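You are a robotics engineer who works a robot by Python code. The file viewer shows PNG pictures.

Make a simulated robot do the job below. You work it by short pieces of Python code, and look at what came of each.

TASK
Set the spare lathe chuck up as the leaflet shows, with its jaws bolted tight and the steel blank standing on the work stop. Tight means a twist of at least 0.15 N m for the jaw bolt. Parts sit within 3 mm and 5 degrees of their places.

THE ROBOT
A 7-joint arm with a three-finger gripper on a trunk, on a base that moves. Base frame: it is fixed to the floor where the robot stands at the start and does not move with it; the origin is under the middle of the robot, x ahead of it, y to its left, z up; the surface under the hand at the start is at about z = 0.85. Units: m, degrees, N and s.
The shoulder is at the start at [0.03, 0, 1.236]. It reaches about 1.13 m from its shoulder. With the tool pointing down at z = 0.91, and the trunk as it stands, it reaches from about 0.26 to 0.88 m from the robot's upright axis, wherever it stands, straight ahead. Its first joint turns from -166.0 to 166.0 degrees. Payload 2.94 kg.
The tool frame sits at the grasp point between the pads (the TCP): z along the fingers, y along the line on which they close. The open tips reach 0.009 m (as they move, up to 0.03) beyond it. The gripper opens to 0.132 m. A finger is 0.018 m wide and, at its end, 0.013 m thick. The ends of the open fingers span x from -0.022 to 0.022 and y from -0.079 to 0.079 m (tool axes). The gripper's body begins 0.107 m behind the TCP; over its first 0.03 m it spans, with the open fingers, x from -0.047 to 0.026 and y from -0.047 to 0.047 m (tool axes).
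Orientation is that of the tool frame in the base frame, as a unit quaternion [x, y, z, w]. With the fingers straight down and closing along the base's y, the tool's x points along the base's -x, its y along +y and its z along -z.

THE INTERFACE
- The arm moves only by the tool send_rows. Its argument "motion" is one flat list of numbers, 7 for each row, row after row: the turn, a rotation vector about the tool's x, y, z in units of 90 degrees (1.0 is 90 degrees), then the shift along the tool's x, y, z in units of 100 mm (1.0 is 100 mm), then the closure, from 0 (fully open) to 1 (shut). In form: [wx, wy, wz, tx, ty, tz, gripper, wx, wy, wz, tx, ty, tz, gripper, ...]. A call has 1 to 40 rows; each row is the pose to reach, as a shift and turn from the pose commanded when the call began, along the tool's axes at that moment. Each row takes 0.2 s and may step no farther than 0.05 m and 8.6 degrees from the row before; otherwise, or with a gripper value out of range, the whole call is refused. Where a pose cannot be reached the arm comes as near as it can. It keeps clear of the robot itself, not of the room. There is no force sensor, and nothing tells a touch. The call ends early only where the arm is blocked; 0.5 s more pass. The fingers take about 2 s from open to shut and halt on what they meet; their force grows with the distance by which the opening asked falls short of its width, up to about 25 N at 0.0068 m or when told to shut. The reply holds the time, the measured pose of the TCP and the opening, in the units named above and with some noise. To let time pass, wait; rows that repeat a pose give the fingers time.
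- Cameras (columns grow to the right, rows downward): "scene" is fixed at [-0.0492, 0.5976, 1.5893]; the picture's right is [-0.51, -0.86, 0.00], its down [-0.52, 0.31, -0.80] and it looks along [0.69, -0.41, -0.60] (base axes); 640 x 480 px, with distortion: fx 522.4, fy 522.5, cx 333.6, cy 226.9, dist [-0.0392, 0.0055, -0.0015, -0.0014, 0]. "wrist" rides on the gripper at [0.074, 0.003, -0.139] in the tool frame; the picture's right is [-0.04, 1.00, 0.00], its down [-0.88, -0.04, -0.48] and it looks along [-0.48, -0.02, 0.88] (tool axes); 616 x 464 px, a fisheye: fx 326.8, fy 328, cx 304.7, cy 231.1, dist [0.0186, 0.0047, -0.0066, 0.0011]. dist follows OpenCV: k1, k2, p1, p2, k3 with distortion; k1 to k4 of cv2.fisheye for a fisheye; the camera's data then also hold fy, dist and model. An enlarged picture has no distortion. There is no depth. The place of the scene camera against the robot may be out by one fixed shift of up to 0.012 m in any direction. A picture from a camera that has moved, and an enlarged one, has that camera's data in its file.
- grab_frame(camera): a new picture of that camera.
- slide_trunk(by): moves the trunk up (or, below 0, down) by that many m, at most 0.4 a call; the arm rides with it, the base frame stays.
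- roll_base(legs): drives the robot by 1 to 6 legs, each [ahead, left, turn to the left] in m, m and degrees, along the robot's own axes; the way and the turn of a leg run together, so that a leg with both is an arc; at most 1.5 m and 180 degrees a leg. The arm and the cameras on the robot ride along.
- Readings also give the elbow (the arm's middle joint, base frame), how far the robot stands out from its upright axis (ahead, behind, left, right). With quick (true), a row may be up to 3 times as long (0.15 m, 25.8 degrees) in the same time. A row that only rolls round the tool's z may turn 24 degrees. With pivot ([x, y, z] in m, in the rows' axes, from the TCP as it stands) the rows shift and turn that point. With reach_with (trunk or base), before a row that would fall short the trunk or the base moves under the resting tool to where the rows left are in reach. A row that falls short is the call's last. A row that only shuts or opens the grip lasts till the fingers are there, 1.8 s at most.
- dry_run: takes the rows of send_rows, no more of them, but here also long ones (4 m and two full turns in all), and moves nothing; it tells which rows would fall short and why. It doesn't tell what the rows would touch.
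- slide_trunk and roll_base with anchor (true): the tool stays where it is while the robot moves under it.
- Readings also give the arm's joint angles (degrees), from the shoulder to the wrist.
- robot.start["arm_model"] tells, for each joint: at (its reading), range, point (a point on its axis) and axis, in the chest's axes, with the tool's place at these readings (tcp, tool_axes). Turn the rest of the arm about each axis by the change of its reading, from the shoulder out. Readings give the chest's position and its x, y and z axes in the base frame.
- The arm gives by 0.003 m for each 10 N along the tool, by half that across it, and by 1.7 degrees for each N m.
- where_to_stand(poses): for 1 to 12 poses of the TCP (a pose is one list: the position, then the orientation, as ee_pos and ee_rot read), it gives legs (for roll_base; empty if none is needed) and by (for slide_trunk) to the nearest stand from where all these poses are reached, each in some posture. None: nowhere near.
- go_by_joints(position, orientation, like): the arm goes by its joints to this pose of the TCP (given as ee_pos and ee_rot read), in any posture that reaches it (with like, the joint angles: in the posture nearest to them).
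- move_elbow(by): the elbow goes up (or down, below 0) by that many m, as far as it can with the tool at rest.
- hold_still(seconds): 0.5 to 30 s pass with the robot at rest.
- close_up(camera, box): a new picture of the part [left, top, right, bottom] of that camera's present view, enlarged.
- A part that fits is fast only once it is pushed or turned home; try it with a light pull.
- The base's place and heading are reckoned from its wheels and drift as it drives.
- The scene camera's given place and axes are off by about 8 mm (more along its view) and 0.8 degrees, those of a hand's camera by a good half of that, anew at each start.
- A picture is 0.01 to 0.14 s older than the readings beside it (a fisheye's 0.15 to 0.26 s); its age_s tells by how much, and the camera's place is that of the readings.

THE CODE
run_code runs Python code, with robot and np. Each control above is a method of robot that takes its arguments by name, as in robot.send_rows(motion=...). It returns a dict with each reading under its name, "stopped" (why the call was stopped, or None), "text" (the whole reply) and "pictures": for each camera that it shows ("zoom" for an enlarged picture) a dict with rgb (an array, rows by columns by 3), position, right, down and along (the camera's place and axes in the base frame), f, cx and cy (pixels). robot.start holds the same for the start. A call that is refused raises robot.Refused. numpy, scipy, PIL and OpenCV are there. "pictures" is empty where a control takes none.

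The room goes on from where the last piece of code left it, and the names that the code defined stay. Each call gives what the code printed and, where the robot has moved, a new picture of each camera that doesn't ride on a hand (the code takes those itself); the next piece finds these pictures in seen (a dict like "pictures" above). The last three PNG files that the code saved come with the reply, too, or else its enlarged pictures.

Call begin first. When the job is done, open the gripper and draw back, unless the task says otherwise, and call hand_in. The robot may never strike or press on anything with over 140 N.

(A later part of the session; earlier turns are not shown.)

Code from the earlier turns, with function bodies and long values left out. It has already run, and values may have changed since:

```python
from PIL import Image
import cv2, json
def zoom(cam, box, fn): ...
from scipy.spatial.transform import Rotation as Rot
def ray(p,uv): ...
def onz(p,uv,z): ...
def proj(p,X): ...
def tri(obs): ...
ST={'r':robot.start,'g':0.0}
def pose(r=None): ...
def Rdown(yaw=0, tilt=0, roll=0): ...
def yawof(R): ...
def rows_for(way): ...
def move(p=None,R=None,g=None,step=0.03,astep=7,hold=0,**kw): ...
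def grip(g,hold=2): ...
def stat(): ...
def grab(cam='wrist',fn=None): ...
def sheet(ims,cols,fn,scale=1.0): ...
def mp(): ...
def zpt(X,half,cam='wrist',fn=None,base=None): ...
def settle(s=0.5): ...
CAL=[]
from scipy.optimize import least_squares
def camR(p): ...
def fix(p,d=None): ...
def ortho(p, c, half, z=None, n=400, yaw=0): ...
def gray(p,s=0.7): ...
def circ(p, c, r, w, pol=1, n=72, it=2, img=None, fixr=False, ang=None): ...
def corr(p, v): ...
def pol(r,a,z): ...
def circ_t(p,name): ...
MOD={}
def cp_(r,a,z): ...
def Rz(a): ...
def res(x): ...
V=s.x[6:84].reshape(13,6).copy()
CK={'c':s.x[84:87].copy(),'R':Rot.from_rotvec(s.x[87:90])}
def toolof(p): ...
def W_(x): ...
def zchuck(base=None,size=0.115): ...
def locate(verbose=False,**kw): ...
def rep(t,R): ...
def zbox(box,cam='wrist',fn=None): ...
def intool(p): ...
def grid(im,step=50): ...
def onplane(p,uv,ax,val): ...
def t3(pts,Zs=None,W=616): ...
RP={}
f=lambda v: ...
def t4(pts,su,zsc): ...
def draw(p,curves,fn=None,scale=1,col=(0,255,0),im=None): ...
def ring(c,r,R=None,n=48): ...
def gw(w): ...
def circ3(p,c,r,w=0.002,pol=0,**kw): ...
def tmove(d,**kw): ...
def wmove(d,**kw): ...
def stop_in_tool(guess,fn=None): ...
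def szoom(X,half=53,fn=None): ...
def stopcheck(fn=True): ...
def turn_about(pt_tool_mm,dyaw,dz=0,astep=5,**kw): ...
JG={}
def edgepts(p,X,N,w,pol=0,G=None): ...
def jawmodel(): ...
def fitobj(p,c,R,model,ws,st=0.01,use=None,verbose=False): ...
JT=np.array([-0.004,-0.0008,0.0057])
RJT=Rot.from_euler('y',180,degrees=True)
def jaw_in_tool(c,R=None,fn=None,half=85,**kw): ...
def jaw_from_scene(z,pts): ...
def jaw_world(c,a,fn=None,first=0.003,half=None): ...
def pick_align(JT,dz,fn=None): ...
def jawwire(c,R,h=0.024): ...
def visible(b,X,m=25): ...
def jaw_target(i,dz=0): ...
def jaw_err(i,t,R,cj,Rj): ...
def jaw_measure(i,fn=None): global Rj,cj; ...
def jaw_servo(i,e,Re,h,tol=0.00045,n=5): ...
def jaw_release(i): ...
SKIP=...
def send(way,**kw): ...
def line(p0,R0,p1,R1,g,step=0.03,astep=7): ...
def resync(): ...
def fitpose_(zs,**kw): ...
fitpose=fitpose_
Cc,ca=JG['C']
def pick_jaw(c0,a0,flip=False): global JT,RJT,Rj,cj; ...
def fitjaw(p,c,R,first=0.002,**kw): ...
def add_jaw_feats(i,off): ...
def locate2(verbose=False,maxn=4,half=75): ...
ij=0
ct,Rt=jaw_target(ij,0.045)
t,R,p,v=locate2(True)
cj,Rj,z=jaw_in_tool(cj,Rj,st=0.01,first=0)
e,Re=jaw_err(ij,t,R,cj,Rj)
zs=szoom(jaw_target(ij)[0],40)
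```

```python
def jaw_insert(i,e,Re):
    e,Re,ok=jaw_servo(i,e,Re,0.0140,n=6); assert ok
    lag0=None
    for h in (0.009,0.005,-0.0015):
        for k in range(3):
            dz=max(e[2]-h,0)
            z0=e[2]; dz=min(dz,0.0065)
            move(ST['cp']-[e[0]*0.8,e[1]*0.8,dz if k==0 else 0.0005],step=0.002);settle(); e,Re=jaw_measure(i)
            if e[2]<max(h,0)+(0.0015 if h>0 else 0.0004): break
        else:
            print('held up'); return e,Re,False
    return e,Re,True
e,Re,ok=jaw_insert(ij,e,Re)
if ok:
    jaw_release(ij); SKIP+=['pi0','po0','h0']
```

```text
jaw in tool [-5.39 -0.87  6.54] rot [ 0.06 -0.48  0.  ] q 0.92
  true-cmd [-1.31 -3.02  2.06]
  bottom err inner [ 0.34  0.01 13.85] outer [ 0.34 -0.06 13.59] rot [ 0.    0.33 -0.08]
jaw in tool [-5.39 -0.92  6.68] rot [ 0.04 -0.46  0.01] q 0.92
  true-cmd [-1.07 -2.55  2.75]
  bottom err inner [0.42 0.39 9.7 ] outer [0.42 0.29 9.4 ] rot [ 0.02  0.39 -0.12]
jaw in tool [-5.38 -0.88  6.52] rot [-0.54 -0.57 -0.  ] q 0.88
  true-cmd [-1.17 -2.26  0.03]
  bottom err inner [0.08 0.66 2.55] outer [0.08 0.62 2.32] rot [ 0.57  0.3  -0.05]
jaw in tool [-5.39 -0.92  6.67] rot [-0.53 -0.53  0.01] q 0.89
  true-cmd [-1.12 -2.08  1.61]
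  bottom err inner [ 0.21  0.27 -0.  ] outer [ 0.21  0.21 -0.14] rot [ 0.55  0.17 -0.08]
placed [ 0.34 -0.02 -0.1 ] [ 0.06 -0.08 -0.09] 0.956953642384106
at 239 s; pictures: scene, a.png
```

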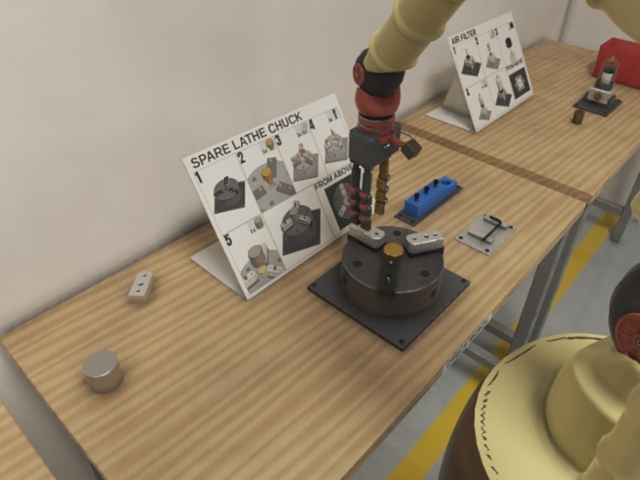

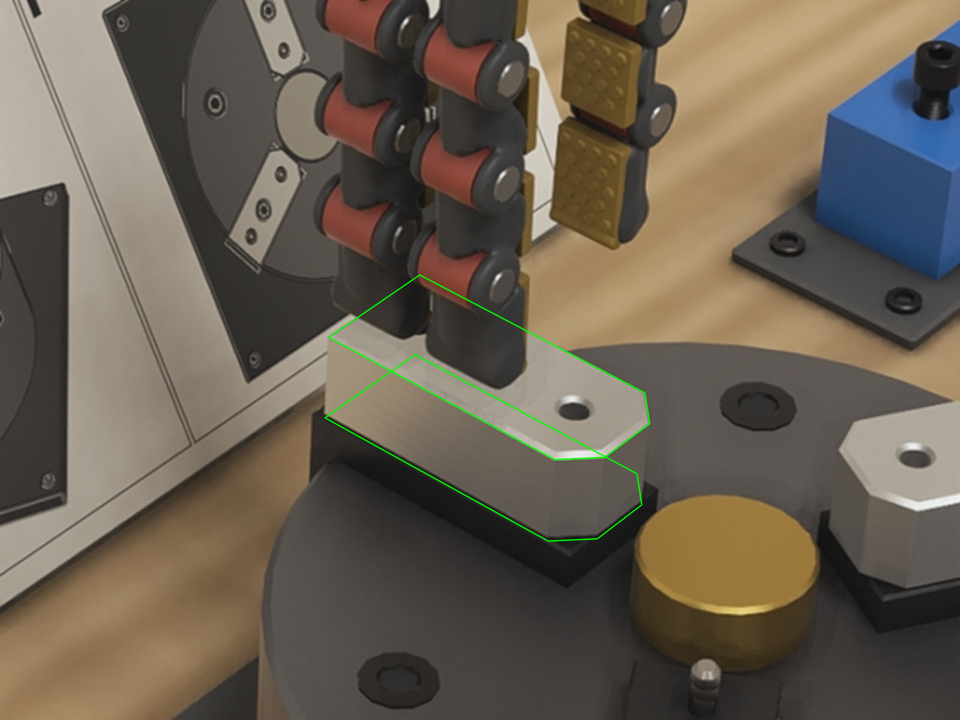

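```python
add_jaw_feats(0,(0.34,-0.02))
Bc,ba=JG['B']; Bc=Bc+[-0.001,0.003,0]
wmove([0,0,30]); move([0.55,0.38,1.05],Rdown(-10),g=gw(0.05),step=0.04)
move([0.76,0.505,1.0],Rdown(ba-180),step=0.03);settle();stat()
grab(fn='b.png')
pick_jaw(Bc.copy(),ba,flip=True)
```

```text
pos [0.7597 0.5059 0.9993] yaw -33.10 err mm [-0.3  0.9 -0.7] rot err [0.46 0.34 0.1 ] w 0.0496 q [-26.6, 56.2, 13.9, 45.1, 0.2, 64.8, 60.0] t 245.8
jaw [0.7852 0.5012 0.8767] dir 147.77 q 0.95
pos [0.7888 0.499  0.9218] yaw -32.05 err mm [-0.21 -0.71 -2.  ] rot err [ 0.25  0.05 -0.18] w 0.0496 q [-25.4, 67.4, 11.4, 36.9, 0.0, 64.1, 57.9] t 248.7
jaw in tool [ 4.51  0.43 45.21] rot [-0.03 -0.36  0.12] q 0.93
pos [0.7865 0.5007 0.8829] yaw -32.05 err mm [-2.73 -0.32 -1.99] rot err [ 0.25  0.05 -0.3 ] w 0.0496 q [-25.6, 70.7, 11.6, 35.4, 0.0, 62.2, 58.0] t 251.4
jaw in tool [ 2.16 -0.15  6.87] rot [-0.03 -0.3   0.12] q 0.92
pos [0.7864 0.5012 0.8828] yaw -32.27 err mm [-2.83  0.18 -2.09] rot err [ 0.39  0.12 -0.08] w 0.032 q [-25.6, 70.9, 11.4, 35.3, 0.0, 62.4, 58.3] t 254.3
pos [0.7877 0.5003 0.9598] yaw -32.27 err mm [-1.53 -0.72 -0.09] rot err [ 0.39  0.12 -0.08] w 0.032 q [-25.5, 64.9, 10.7, 38.0, 0.0, 66.4, 58.2] t 256.9
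jaw in tool [ 2.02 -1.04  6.69] rot [-0.64 -0.33 -0.09] q 0.89
at 257 s; pictures: scene, b.png, a.png
```

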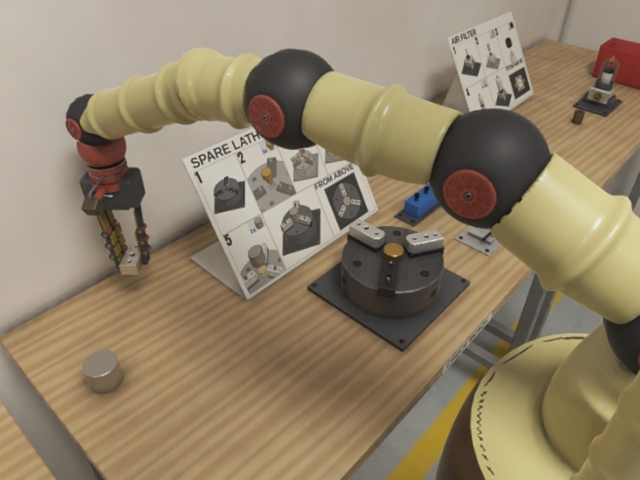

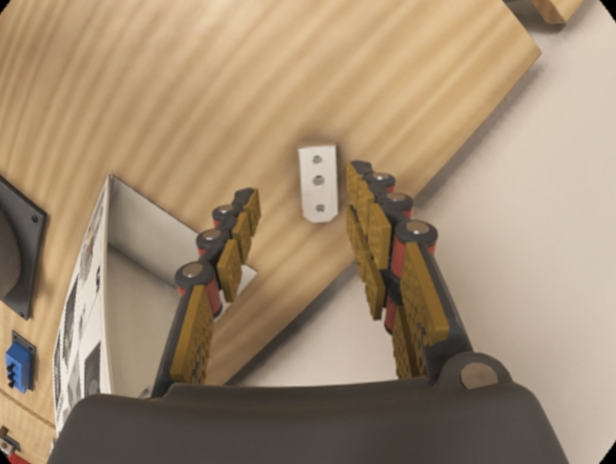

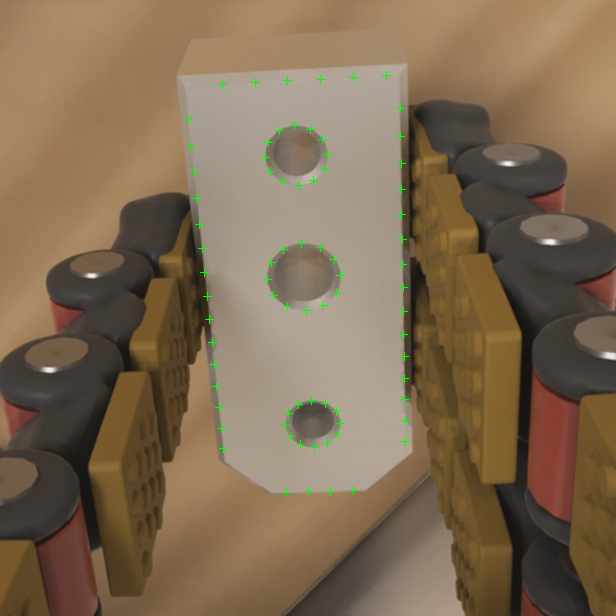

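```python
ij=1
ct,Rt=jaw_target(ij,0.045); R=Rt*Rj.inv(); R=Rdown(yawof(R))
move([0.70,0.48,1.04]);move([0.50,0.36,1.04],R); move(ct-R.apply(cj)+[0,0,0.015],R); wmove([0,0,-42],step=0.01); settle(); stat()
grab(fn='a.png')
t,R,p,v=locate2(True);rep(t,R); cj,Rj,z=jaw_in_tool(cj,Rj,st=0.01,first=0); e,Re=jaw_err(ij,t,R,cj,Rj)
zs=szoom(jaw_target(ij)[0],40); draw(zs,jawwire(t+R.apply(cj),R*Rj),'b.png',1.5);
```

```text
pos [0.4921 0.1108 0.9989] yaw -44.16 err mm [-0.69 -0.24  1.07] rot err [0.19 0.17 0.1 ] w 0.032 q [3.8, 4.9, 39.7, 105.1, 0.0, 30.4, 40.8] t 266.1
['s1', 'ji2', 'ji2'] rms 0.7 [ 0.2582 -1.2882  0.4572] [-0.0369  0.0566  0.0034]
  few features ['s1', 'ji2', 'ji2']
true [0.4929 0.1088 0.9993] true-cmd [ 0.09 -2.23  1.51] rot [-0.21  0.36 -0.21] read-cmd [-0.7 -0.2  1.1]
jaw in tool [ 2.02 -1.03  6.7 ] rot [-0.48 -0.32 -0.09] q 0.89
  bottom err inner [-1.69  1.66 19.61] outer [-1.69  1.5  19.44] rot [-0.06  0.22 -0.21]
at 266 s; pictures: scene, a.png, b.png
```

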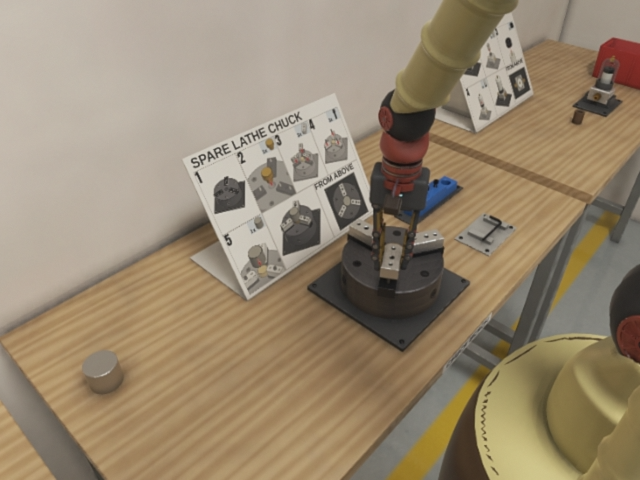

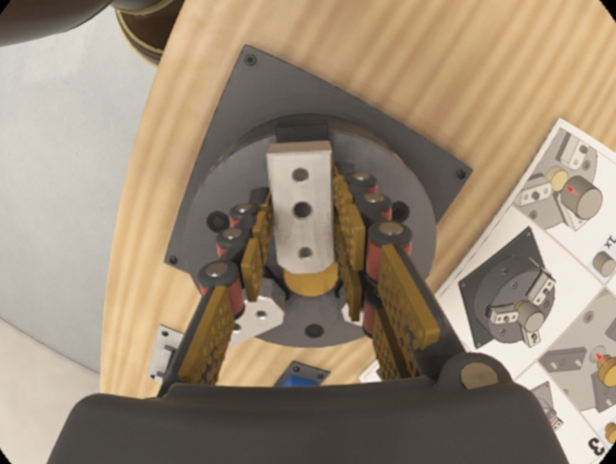

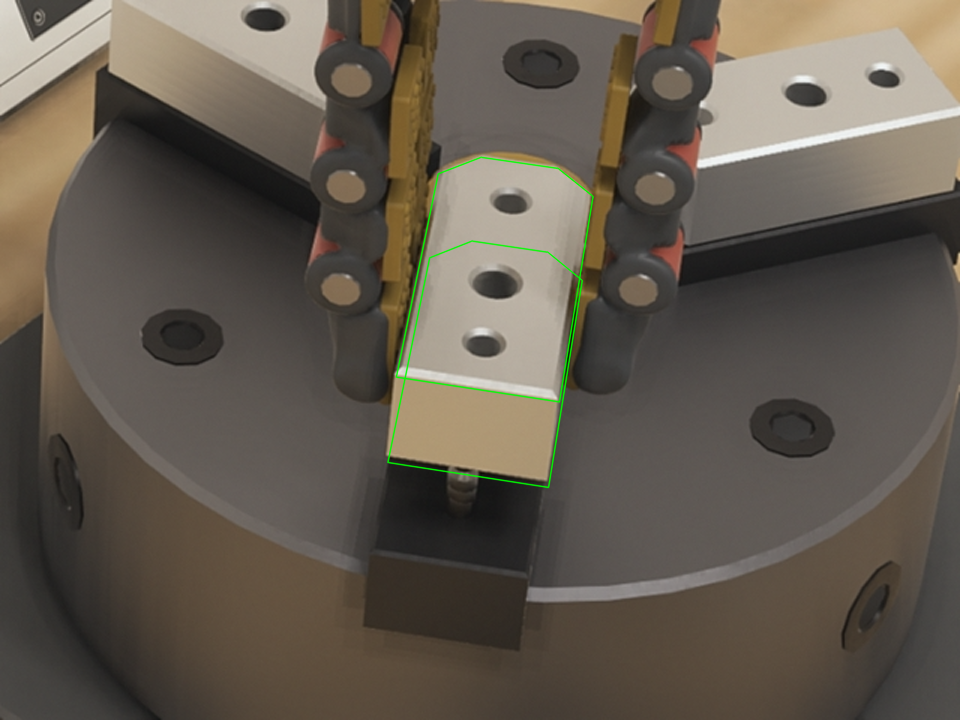

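```python
PV=[corr(fix(c[1][0]),v_) for c,v_ in zip(CAL,V)]
g0=onz(p,[(250,60),(461,174),(173,260)],0.865); print(CK['R'].inv().apply(g0-CK['c'])*1000)
ims=[]
for sx,sy in [(-1,1),(1,1),(-1,-1),(1,-1)]:
    X=W_([sx*0.108,sy*0.108,-0.074]); 
    L=[(k,q) for k,q in enumerate(PV) if (np.abs(proj(q,X)-308)<295).all()]; print(sx,sy,[k for k,q in L])
    row=[np.clip(ortho(q,X,0.015,n=150,yaw=16.03)*2.0,0,255).astype(np.uint8) for k,q in L][:9]
    ims+=row+[np.zeros((150,150,3),np.uint8)]*(9-len(row))
sheet(ims,9,'a.png')
zpt(g0[0],52,base=p,fn='b.png');
```

```text
[[-110.4408  108.2117  -74.137 ]
 [ 108.5266  109.7802  -74.188 ]
 [-110.2019 -111.0025  -74.0761]]
-1 1 [5, 7, 11]
1 1 [0, 1, 2, 3, 4, 5, 6, 7, 8, 9, 10, 11, 12]
-1 -1 [1, 7, 10]
1 -1 [0, 1, 2, 3, 4, 5, 6, 7, 8, 9, 10, 11, 12]
at 266 s; pictures: a.png, b.png
```

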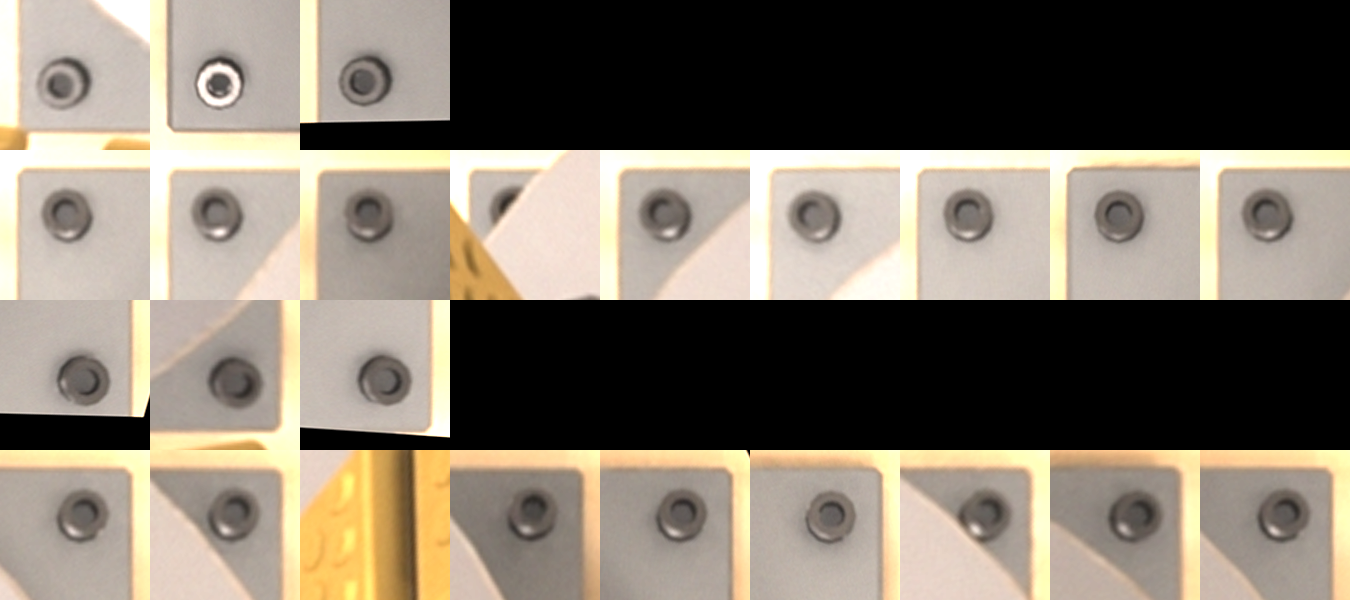

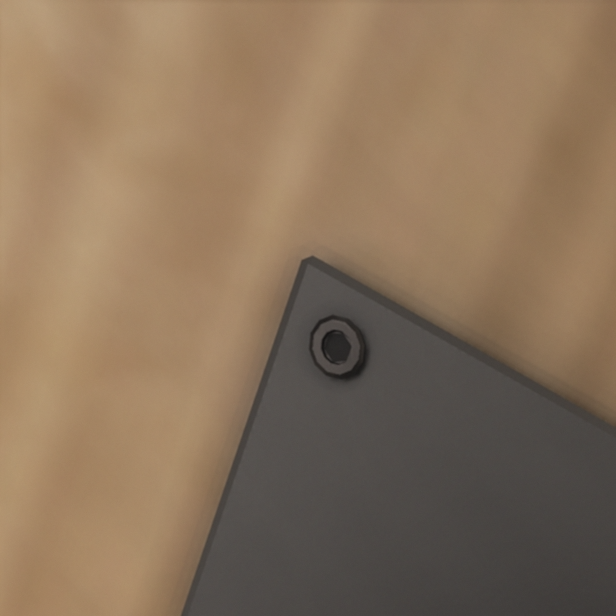

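```python
ob=[]
for sx,sy in [(-1,1),(1,1),(-1,-1),(1,-1)]:
    X=W_([sx*0.1097,sy*0.1097,-0.075])
    for k,q in enumerate(PV):
        if (np.abs(proj(q,X)-308)<295).all():
            c,r,e_,fr=circ(q,X,0.005,0.001,pol=1,it=3)
            if fr>0.8 and abs(r-0.005)<0.0004: ob.append((sx,sy,q,proj(q,c),r))
s=least_squares(lambda x:np.concatenate([proj(q,W_([sx*x[0],sy*x[0],x[1]]))-u for sx,sy,q,u,r in ob]),[0.11,-0.075],loss='soft_l1',f_scale=0.2,x_scale=1e-3)
print(len(ob),s.x,np.sqrt(np.mean(s.fun**2)),np.mean([o[4] for o in ob]),np.std([o[4] for o in ob]))
for k,(sx,sy) in enumerate([(-1,1),(1,1),(-1,-1),(1,-1)]): MOD['sp%d'%k]=(np.array([sx*s.x[0],sy*s.x[0],s.x[1]]),float(np.mean([o[4] for o in ob])),1,0.0008)
def locate2(verbose=False,maxn=5,half=70):
    b=grab(); bf=fix(b); todo=[n for n in sorted(MOD,key=lambda n:(n[0]!='s',n[1]=='p',n[1]!='i')) if n not in SKIP and visible(bf,W_(MOD[n][0]))]
    zs=[]
    while todo and len(zs)<maxn:
        n=todo[0]; u=proj(bf,W_(MOD[n][0])); near=[k for k in todo if np.abs(proj(bf,W_(MOD[k][0]))-u).max()<half*1.2]
        U=np.array([proj(bf,W_(MOD[k][0])) for k in near]); uc=(U.min(0)+U.max(0))/2; uc=np.clip(uc,u-half+22,u+half-22)
        uc=np.clip(uc,half,[616-half,464-half]); zs.append(fix(zbox([uc[0]-half,uc[1]-half,uc[0]+half,uc[1]+half])))
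        todo=[k for k in todo if k!=n and np.abs(proj(bf,W_(MOD[k][0]))-uc).max()>half-15]
    v,ob=fitpose(zs,skip=SKIP,verbose=verbose); p=corr(bf,v); t,R=toolof(p); p['nfeat']=len(set(ob))
    if len(set(ob))<3: print('  few features',ob)
    return t,R,p,v
t,R,p,v=locate2(True);rep(t,R); e,Re=jaw_err(ij,t,R,cj,Rj)
zs=szoom(jaw_target(ij)[0],40); draw(zs,jawwire(t+R.apply(cj),R*Rj),'b.png',1.5);
```

```text
17 [ 0.109  -0.0721] 0.16424016016054235 0.005275878992841891 3.840175481029617e-05
['sp2', 's1', 'ji2'] rms 0.07 [ 0.7434 -1.9488  0.8701] [ 0.2125  0.0683 -0.1504]
true [0.4932 0.1086 0.9995] true-cmd [ 0.4  -2.39  1.68] rot [ 0.04  0.37 -0.37] read-cmd [-0.7 -0.2  1.1]
  bottom err inner [-1.92  1.53 19.7 ] outer [-1.92  1.24 19.67] rot [-0.23  0.04 -0.36]
at 266 s; pictures: b.png
```

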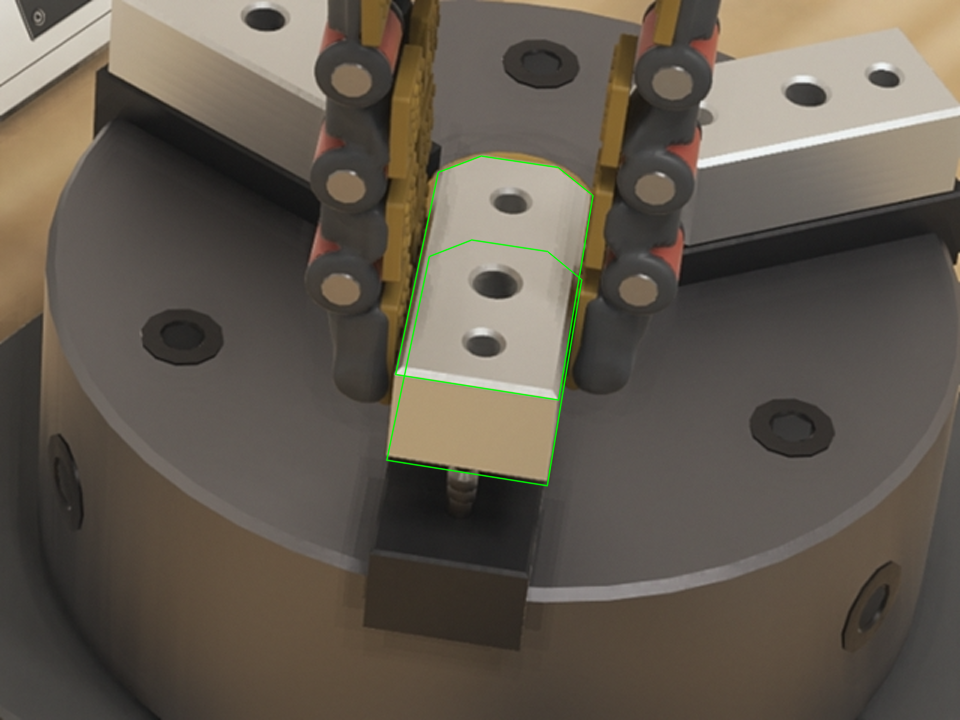

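```python
def _fitpose(zs,skip=(),verbose=False,sp=0.002,sr=0.004,v0=None,first=True):
    v=np.zeros(6) if v0 is None else v0.copy()
    for z in zs: gray(z)
    for stage in ((0,1,2) if first else (1,2)):
        ob=[]
        for z in zs:
            p=corr(z,v); H,Wd=z['rgb'].shape[:2]
            for n,(c,r,po,w) in MOD.items():
                if n in skip or (stage==0 and n[0]!='s'): continue
                u=proj(p,W_(c))
                if not(0<u[0]<Wd and 0<u[1]<H): continue
                cc,rr,e,fr=circ(p,W_(c),r,0.003 if stage==0 else w,pol=po,it=3 if stage==0 else 2)
                if n[:2]=='sp':
                    if fr>0.65 and abs(rr-r)<0.0006 and e<0.2: ob.append((z,n,proj(p,cc),0.4))
                elif fr>0.8 and abs(rr-r)<0.00025 and e<0.11: ob.append((z,n,proj(p,cc),1))
                elif n[0]=='s' and fr>0.5 and abs(rr-r)<0.0002 and stage>0: ob.append((z,n,proj(p,cc),0.6))
        if not ob: continue
        f=lambda v:np.r_[np.concatenate([wt*(proj(corr(z,v),W_(MOD[n][0]))-u)/(z['f']*0.00015) for z,n,u,wt in ob]),v[:3]/sp,v[3:]/sr]
        s=least_squares(f,v,loss='soft_l1',x_scale=1e-3); v=s.x
    if not ob: print('no features'); return v,[]
    if verbose: print([o[1] for o in ob],'rms',np.sqrt(np.mean(s.fun[:-6]**2)).round(2),v[:3]*1000,np.degrees(v[3:]))
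    return v,[o[1] for o in ob]
t,R,p,v=locate2(True);rep(t,R); e,Re=jaw_err(ij,t,R,cj,Rj)
e,Re,ok=jaw_insert(ij,e,Re)
if ok:
    jaw_release(ij); SKIP+=['pi1','po1','h1']
```

```text
['s0', 'sp2', 's1', 'ji2', 'sp1', 'sp0'] rms 0.64 [ 0.6403 -1.9258  0.6681] [ 0.1885  0.0287 -0.1512]
true [0.4932 0.1086 0.9994] true-cmd [ 0.39 -2.43  1.54] rot [ 0.02  0.33 -0.37] read-cmd [-0.7 -0.2  1.1]
  bottom err inner [-1.97  1.55 19.58] outer [-1.97  1.27 19.51] rot [-0.24  0.08 -0.36]
jaw in tool [ 2.01 -1.03  6.71] rot [-0.45 -0.34 -0.09] q 0.91
  true-cmd [ 1.18 -1.49  3.87]
  bottom err inner [ 0.09 -1.27 16.33] outer [ 0.09 -1.14 16.3 ] rot [-0.17  0.05  0.16]
jaw in tool [ 2.   -1.03  6.72] rot [-0.52 -0.35 -0.1 ] q 0.89
  true-cmd [ 0.36 -1.7   3.35]
  bottom err inner [ 0.38  0.67 13.54] outer [ 0.38  0.77 13.41] rot [-0.19  0.17  0.13]
jaw in tool [ 2.   -1.03  6.72] rot [-0.47 -0.35 -0.1 ] q 0.90
  true-cmd [-0.23 -1.97  2.89]
  bottom err inner [ 0.27  0.56 13.59] outer [ 0.27  0.67 13.5 ] rot [-0.15  0.12  0.14]
jaw in tool [ 2.01 -1.03  6.71] rot [-0.52 -0.33 -0.09] q 0.92
  true-cmd [ 1.26 -1.76  2.73]
  bottom err inner [-0.92 -1.28 13.88] outer [-0.92 -1.17 13.8 ] rot [-0.22  0.1   0.15]
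jaw in tool [ 2.01 -1.03  6.7 ] rot [-0.47 -0.34 -0.09] q 0.91
  true-cmd [ 0.34 -1.21  2.64]
  bottom err inner [ 1.06  0.23 13.96] outer [ 1.06  0.33 13.88] rot [-0.13  0.1   0.13]
jaw in tool [ 2.01 -1.03  6.71] rot [-0.43 -0.35 -0.09] q 0.90
  true-cmd [ 0.04 -1.03  2.62]
  bottom err inner [ 0.35  0.02 14.  ] outer [ 0.35  0.13 13.94] rot [-0.13  0.07  0.14]
jaw in tool [ 2.01 -1.02  6.72] rot [-0.49 -0.36 -0.09] q 0.91
  true-cmd [ 0.02 -1.58  2.3 ]
  bottom err inner [-0.31  0.32  8.72] outer [-0.31  0.38  8.63] rot [-0.27  0.11  0.07]
jaw in tool [ 2.01 -1.02  6.71] rot [-0.46 -0.37 -0.09] q 0.92
  true-cmd [-0.3  -1.77  2.33]
  bottom err inner [0.01 0.38 5.09] outer [0.01 0.4  4.97] rot [-0.32  0.15  0.02]
jaw in tool [ 2.02 -1.    6.68] rot [-0.57 -0.32 -0.08] q 0.90
  true-cmd [-0.27 -2.03  3.82]
  bottom err inner [-0.17  0.25  0.1 ] outer [-0.17  0.29  0.01] rot [-0.26  0.11  0.06]
placed [-0.41  0.41 -0.3 ] [-0.07  0.04 -0.  ] 0.9271523178807947
at 281 s; pictures: scene, a.png
```

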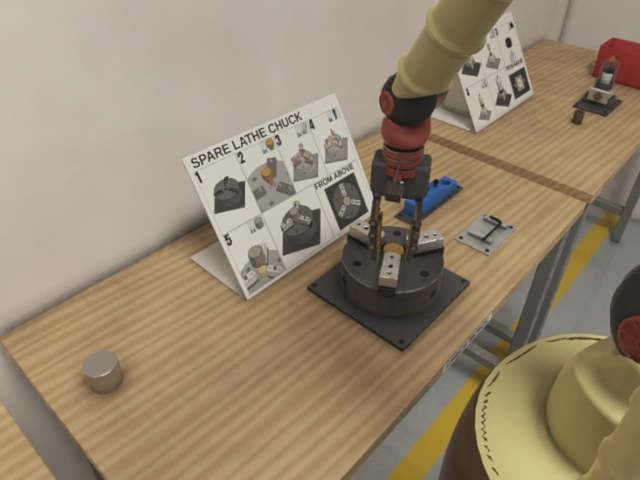

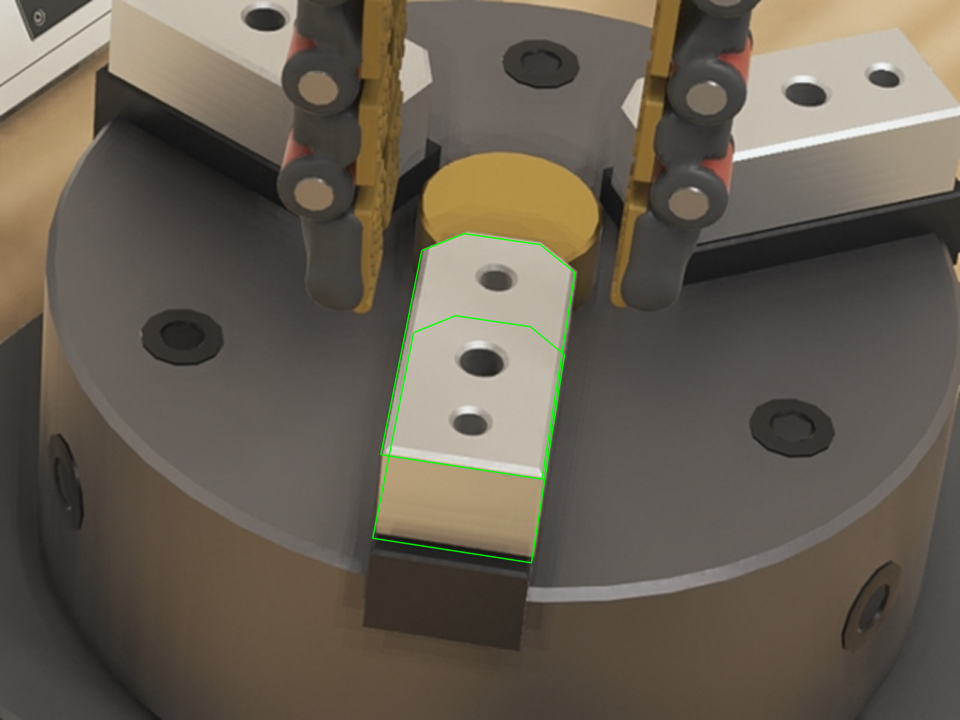

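```python
move([0.545,0.064,1.045],Rdown(16),g=0.0);settle()
def survey():
    t,R,p,v=locate2(True); out={}
    for i in range(3):
        ct,Rt=jaw_target(i); z=corr(fix(zpt(ct,70,base=p)),v); c,Rw,q=fitjaw(z,ct,Rt,first=0.001,st=0.001)
        d=Rt.inv().apply(c-ct)*1000; print(i,d.round(2),np.degrees((Rt.inv()*Rw).as_rotvec()).round(2),round(q,2)); out[i]=(c,Rw,d)
    return out,p
JO,p=survey()
for i,(c,Rw,d) in JO.items():
    for n,x in [('ji',-0.026),('jo',0.019)]: MOD['%s%d'%(n,i)]=(CK['R'].inv().apply(c+Rw.apply([x,0,0])-CK['c']),0.00439,0,0.0005)
Image.fromarray(zchuck()['rgb']).save('c.png')
BT=np.array([0,-0.0002,0.0155])
b1=RP['b1']; R=Rdown(16)
move([0.66,-0.12,1.04],g=gw(0.028)); move(b1-R.apply(BT)+[0,0,0.035],R,step=0.02);settle();stat()
b=fix(grab(fn='a.png')); z=fix(zpt(b1,52,base=b,fn='b.png'))
```

```text
['s0', 'ji2', 's1', 'ji0', 'jo0', 'sp3', 's2', 'sp1', 'sp0', 'jo2', 'sp2'] rms 0.89 [-0.5759  0.1233  0.3052] [ 0.0147 -0.0329 -0.0509]
0 [ 0.41 -0.04 -0.27] [-0.08  0.05 -0.07] 0.88
1 [-0.36  0.43 -0.01] [ 0.09 -0.07  0.02] 1.0
2 [-0.21  0.45 -0.22] [-0.04 -0.01 -0.02] 0.97
pos [ 0.7141 -0.1477  0.9635] yaw 15.98 err mm [-0.91 -1.74 -0.15] rot err [-0.11 -0.02  0.02] w 0.0282 q [23.4, 43.4, 23.8, 61.3, 0.1, 51.2, -39.1] t 288.1
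at 288 s; pictures: scene, c.png, a.png, b.png
```

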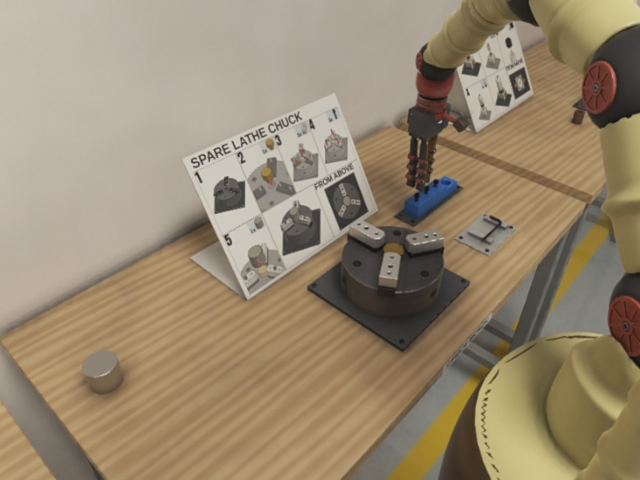

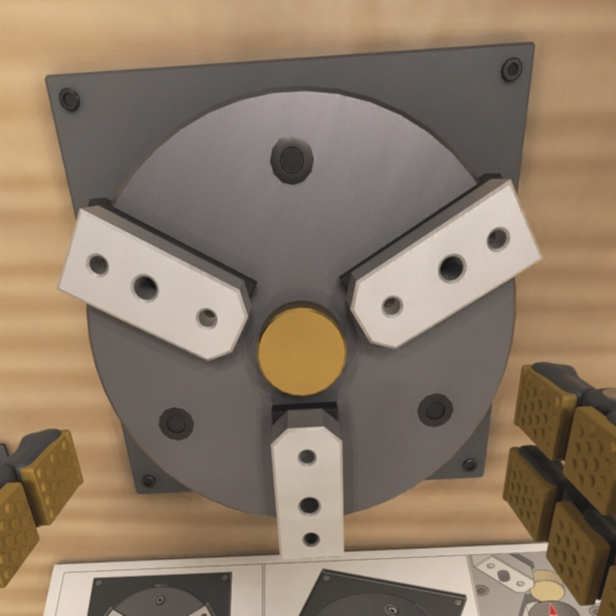

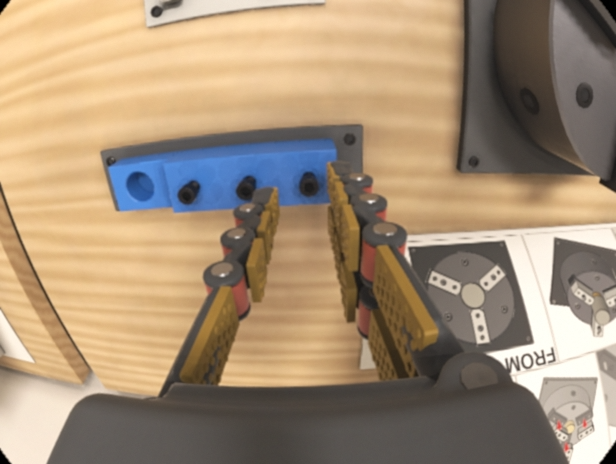

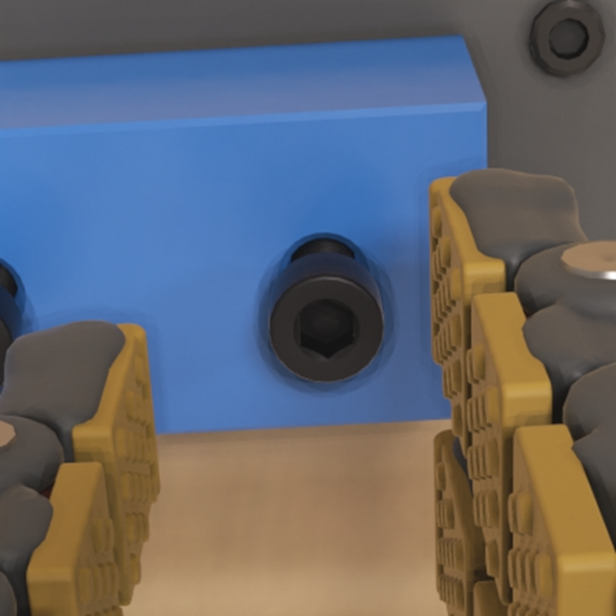

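```python
def gam(im,g=0.5,k=1.0): return np.clip(255*k*(im/255.0)**g,0,255).astype(np.uint8)
c0=onz(z,(326,328),0.913)
c,r,e,fr=circ(z,c0-[0,0,0.0005],0.0065,0.001,pol=1,it=3,ang=np.linspace(16-100,16+100,60));print(c,r,e,fr)
c2,r2,e2,fr2=circ(z,[c[0],c[1],0.913],0.006,0.0003,pol=0,it=2);print(c2,r2,e2,fr2)
t,Rt=toolof(z);print(Rt.inv().apply(c-t)*1000)
Image.fromarray(grid(gam(ortho(z,[c[0],c[1],0.913],0.01,n=800,yaw=16),0.6,1.5),40)).save('a.png')
```

```text
[ 0.7162 -0.1438  0.9125] 0.006429283772392356 0.017251334898239712 1.0
[ 0.7161 -0.1438  0.913 ] 0.0064167746678980096 0.03158348314224435 1.0
[-3.344   2.9314 53.327 ]
at 288 s; pictures: a.png
```

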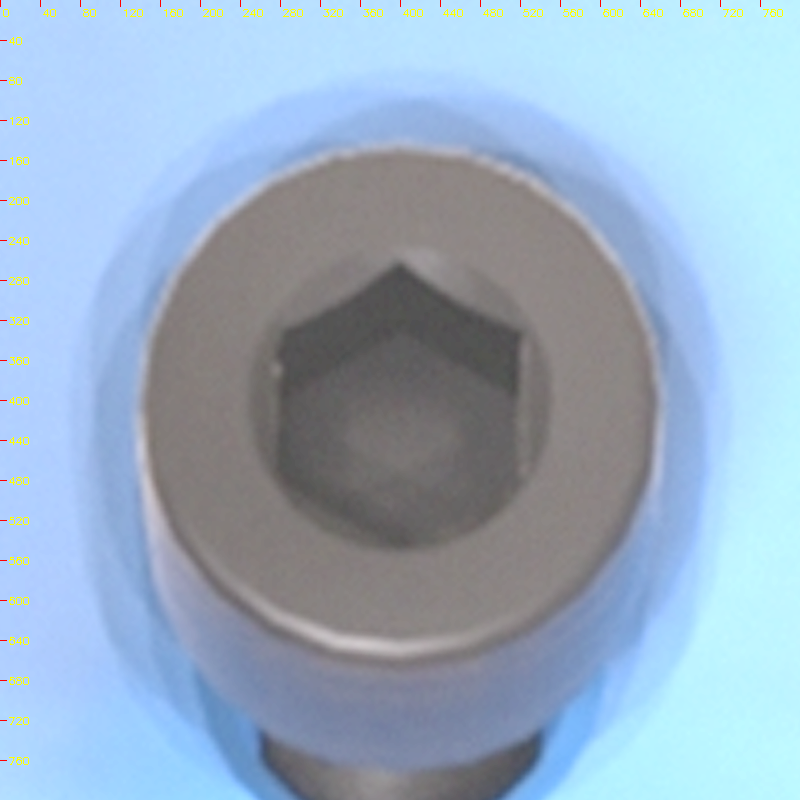

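```python
def head_in_tool(guess,w=0.0015,fn=None,scale=False):
    b=fix(grab()); t,Rt=toolof(b); z=zpt(t+Rt.apply(guess),52,base=b); p=intool(z)
    c,r,e,fr=circ(p,guess,0.00645,w,pol=0,it=3,ang=np.linspace(180-80,180+80,50)); 
    c,r,e,fr=circ(p,c,0.00643,0.0004,pol=0,it=2)
    if fn: draw(p,[ring(c,r)],fn,im=gam(p['rgb'],0.7))
    print('head in tool',(c*1000).round(2),'r %.3f e %.2f fr %.2f'%(r*1000,e,fr),'-> scaled',((p['position']+(c-p['position'])*0.00645/r)*1000).round(2))
    return c,r,z
d=Rt.inv().apply(c-t)
tmove((d-BT)*1000*[1,1,0]+[0,0,25],step=0.008);settle();stat()
c,r,z=head_in_tool(np.array([0,0,d[2]-0.025]),w=0.003,fn='a.png')
tmove((c-BT)*1000,step=0.004);settle();stat()
c,r,z=head_in_tool(BT,w=0.003,fn='a.png')
szoom(b1,40,'b.png');
```

```text
pos [ 0.7172 -0.1437  0.9384] yaw 15.98 err mm [-0.16 -1.67 -0.25] rot err [-0.11 -0.02  0.02] w 0.0282 q [23.0, 45.4, 24.3, 60.5, 0.1, 49.5, -38.7] t 289.8
head in tool [-0.23 -0.6  28.33] r 6.486 e 0.05 fr 1.00 -> scaled [ 0.18 -0.58 27.36]
pos [ 0.7166 -0.1428  0.926 ] yaw 15.98 err mm [-1.09 -0.45  0.18] rot err [-0.11 -0.02  0.02] w 0.0282 q [22.9, 46.4, 24.6, 60.0, 0.1, 48.7, -38.6] t 291.4
head in tool [-0.04 -0.79 15.5 ] r 6.516 e 0.06 fr 1.00 -> scaled [ 0.7  -0.76 13.87]
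at 291 s; pictures: scene, a.png, b.png
```

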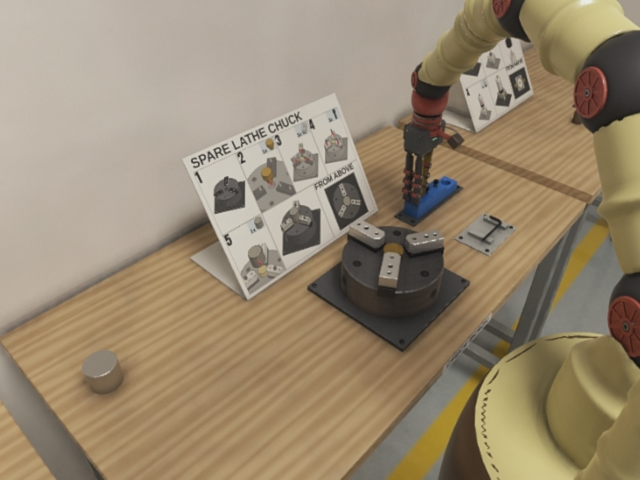

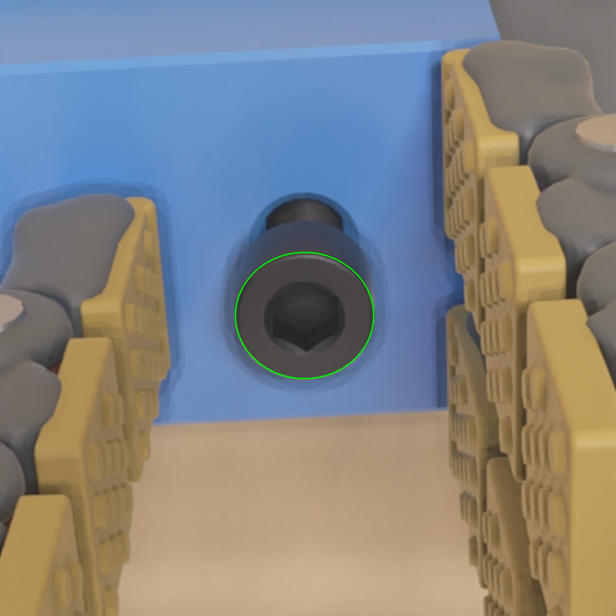

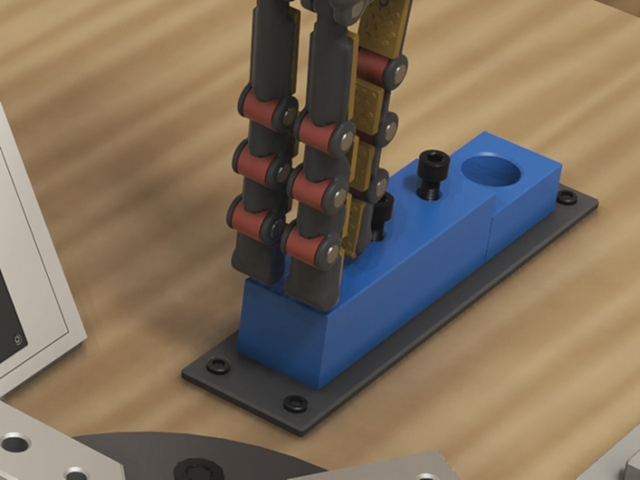

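```python
grip(gw(0.016),hold=0);grip(1.0);settle();stat()
c,r,z=head_in_tool(BT,w=0.002,fn='a.png')
wmove([0,0,45],step=0.005);wmove([0,0,35],step=0.01);settle();stat()
c,r,z=head_in_tool(c,w=0.002,fn='a.png')
zs=szoom(mp()-[0,0,0.035],40,'b.png');
```

```text
pos [ 0.7169 -0.142   0.9256] yaw 15.98 err mm [-0.79  0.35 -0.22] rot err [-0.24  0.08  0.02] w 0.0123 q [22.9, 46.6, 24.5, 59.9, 0.2, 48.9, -38.7] t 294.0
head in tool [ 0.32 -0.58 15.5 ] r 6.470 e 0.10 fr 0.71 -> scaled [ 0.54 -0.57 15.01]
pos [ 0.7166 -0.1426  1.0066] yaw 15.98 err mm [-1.09 -0.25  0.78] rot err [-0.13  0.1   0.02] w 0.0123 q [23.0, 40.8, 22.5, 61.9, 0.2, 54.7, -38.7] t 297.9
head in tool [ 0.31 -0.6  15.5 ] r 6.528 e 0.10 fr 0.75 -> scaled [ 1.18 -0.56 13.56]
at 298 s; pictures: scene, a.png, b.png
```

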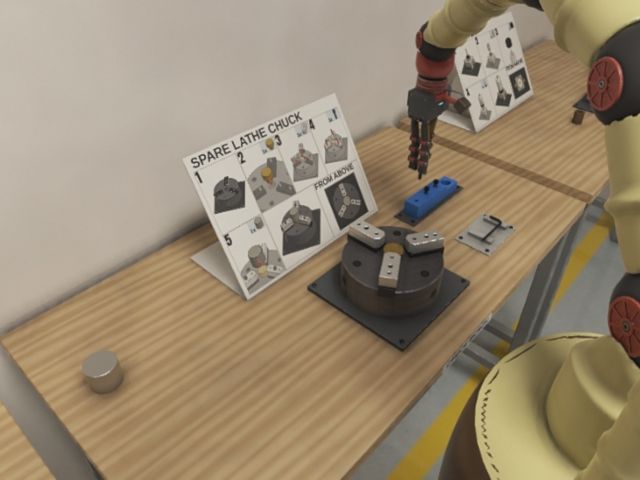

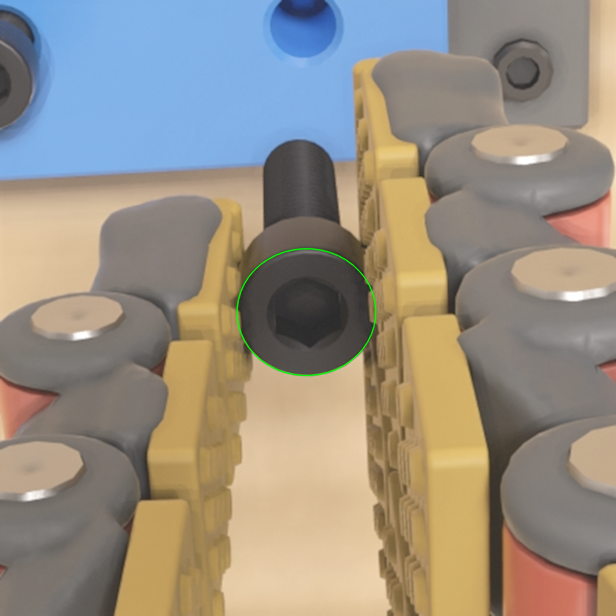

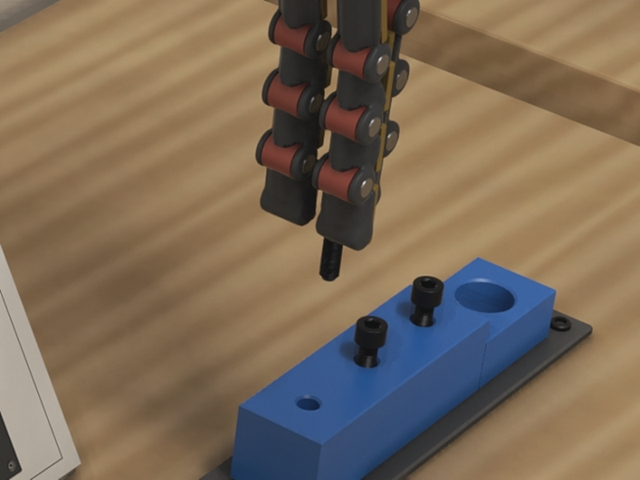

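```python
ch=c.copy()
def hole(i): return JO[i][0]
ib=2; R=Rdown(50)
wmove([0,0,60]); move(hole(ib)-R.apply(ch)+[0,0,0.085],R); wmove([0,0,-30],step=0.01);settle();stat()
t,R,p,v=locate2(True);rep(t,R)
ch,r,z=head_in_tool(ch,w=0.001); zw=corr(fix(z),v); top=t+R.apply(ch); ax=R.apply([0,0,1])
zs=szoom(hole(ib)+[0,0,0.02],53)
def crop(p,X,half,scale=3,curves=[],g=0.7):
    im=draw(p,curves,scale=scale,im=cv2.resize(gam(p['rgb'],g),None,fx=scale,fy=scale,interpolation=cv2.INTER_CUBIC)); u=(proj(p,X)*scale).astype(int); h=int(half*scale)
    im=np.pad(im,((h,h),(h,h),(0,0))); return im[u[1]:u[1]+2*h,u[0]:u[0]+2*h]
cv=[ring(top,0.0065),ring(top+ax*0.008,0.0065),ring(top+ax*0.038,0.004),ring(hole(ib),0.0055)]
sheet([crop(zw,top+ax*0.025,150,3,cv),crop(zs,top+ax*0.035,75,6,cv)],2,'a.png'); print((top-hole(ib))*1000)
```

```text
pos [ 0.5211 -0.0035  1.0445] yaw 50.05 err mm [-2.76 -1.06  1.11] rot err [-0.3   0.11 -0.05] w 0.0123 q [16.8, 6.8, 35.4, 99.0, 0.2, 38.9, -66.6] t 303.7
['s0', 'ji1', 'jo1', 'jo2', 'ji0', 'sp3', 'ji0', 'ji1', 's0', 'sp0', 'ji1', 'jo1', 'sp2'] rms 1.13 [ 0.1473 -0.3354 -0.247 ] [-0.0237 -0.0174 -0.2796]
true [ 0.5206 -0.0051  1.0455] true-cmd [-3.26 -2.69  2.08] rot [ 0.21  0.32 -0.18] read-cmd [-2.8 -1.1  1.1]
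head in tool [ 0.43 -0.52 15.5 ] r 6.626 e 0.04 fr 0.85 -> scaled [ 2.37 -0.42 11.19]
[-3.4984 -2.681  57.0792]
at 304 s; pictures: scene, a.png
```

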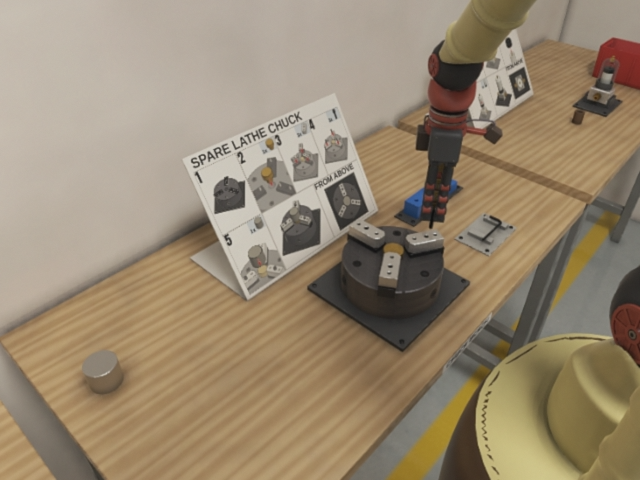

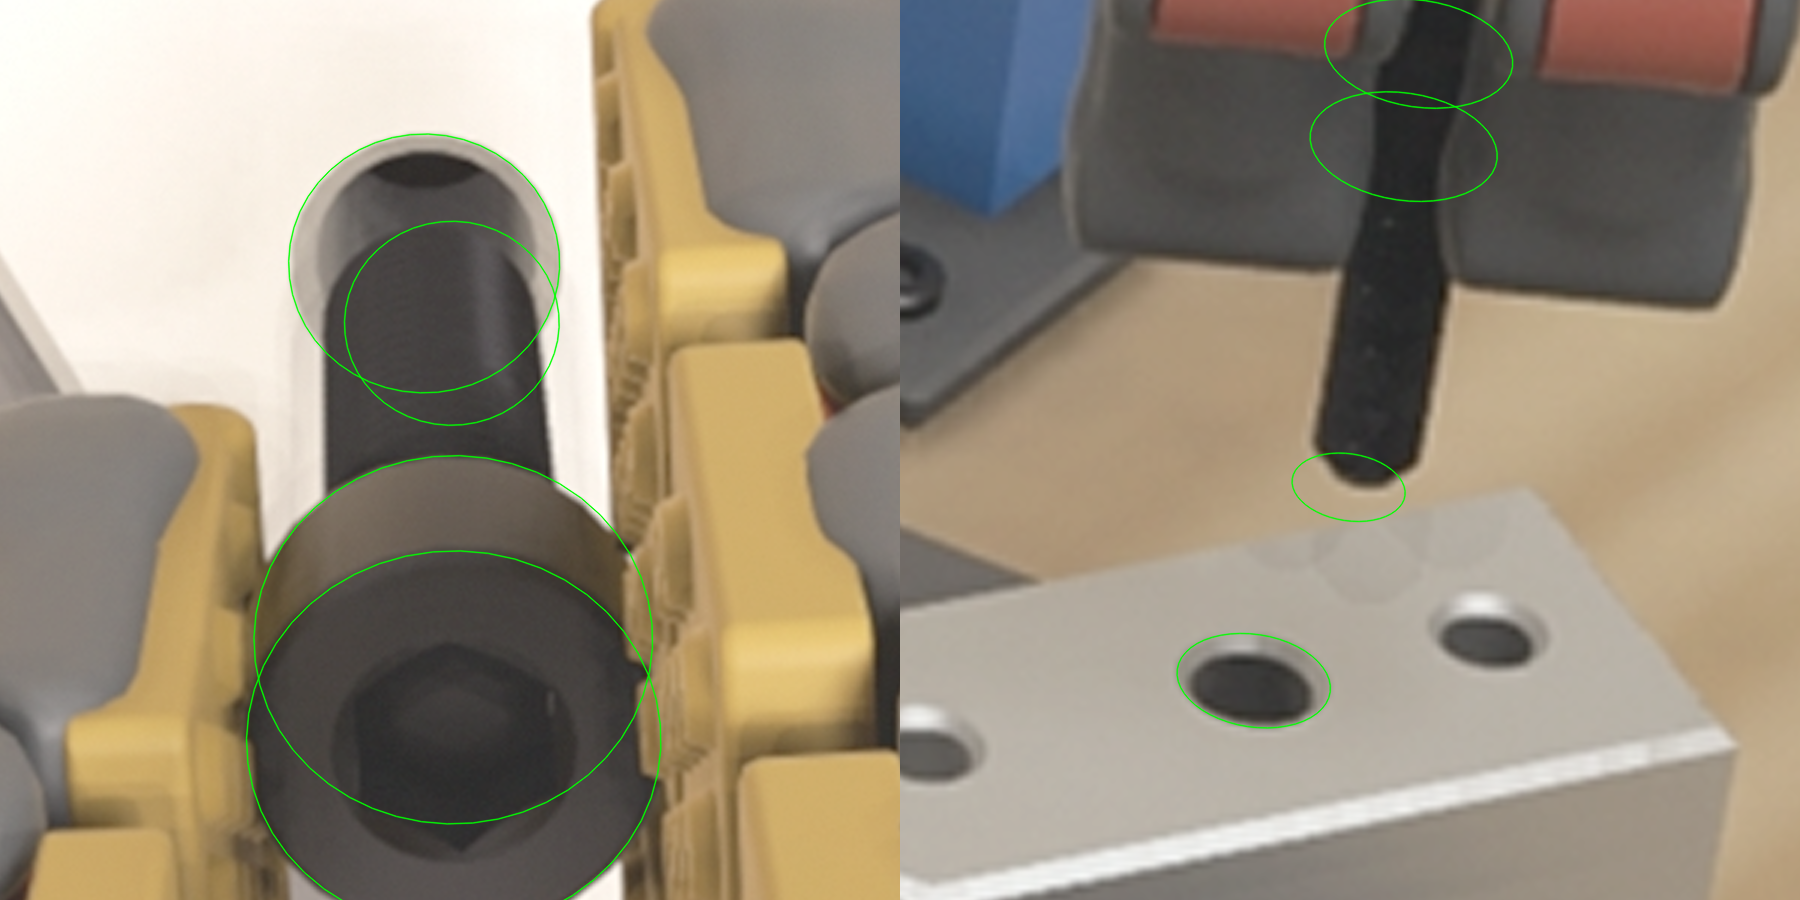

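```python
def uncrop(p,X,half,scale,uv):
    u=(proj(p,X)*scale).astype(int)-int(half*scale); return (np.array(uv)+u+0.5)/scale-0.5
u1=uncrop(zw,top+ax*0.025,150,3,(429,327));u2=uncrop(zs,top+ax*0.035,75,6,(467,447))
X,e=tri([(zw,u1),(zs,u2)]);tipT=R.inv().apply(X-t);print(e,tipT*1000,(X-hole(ib))*1000)
cv=[ring(X,0.0039),ring(X+ax*0.0012,0.0027)]
sheet([crop(zw,top+ax*0.025,150,3,cv),crop(zs,top+ax*0.035,75,6,cv)],2,'a.png',0.7)
```

```text
[array([-0.1,  0.2]), array([ 0.2, -0.1])] [ 1.465  -1.2952 50.3791] [-3.7666 -3.8455 22.1966]
at 304 s; pictures: a.png
```

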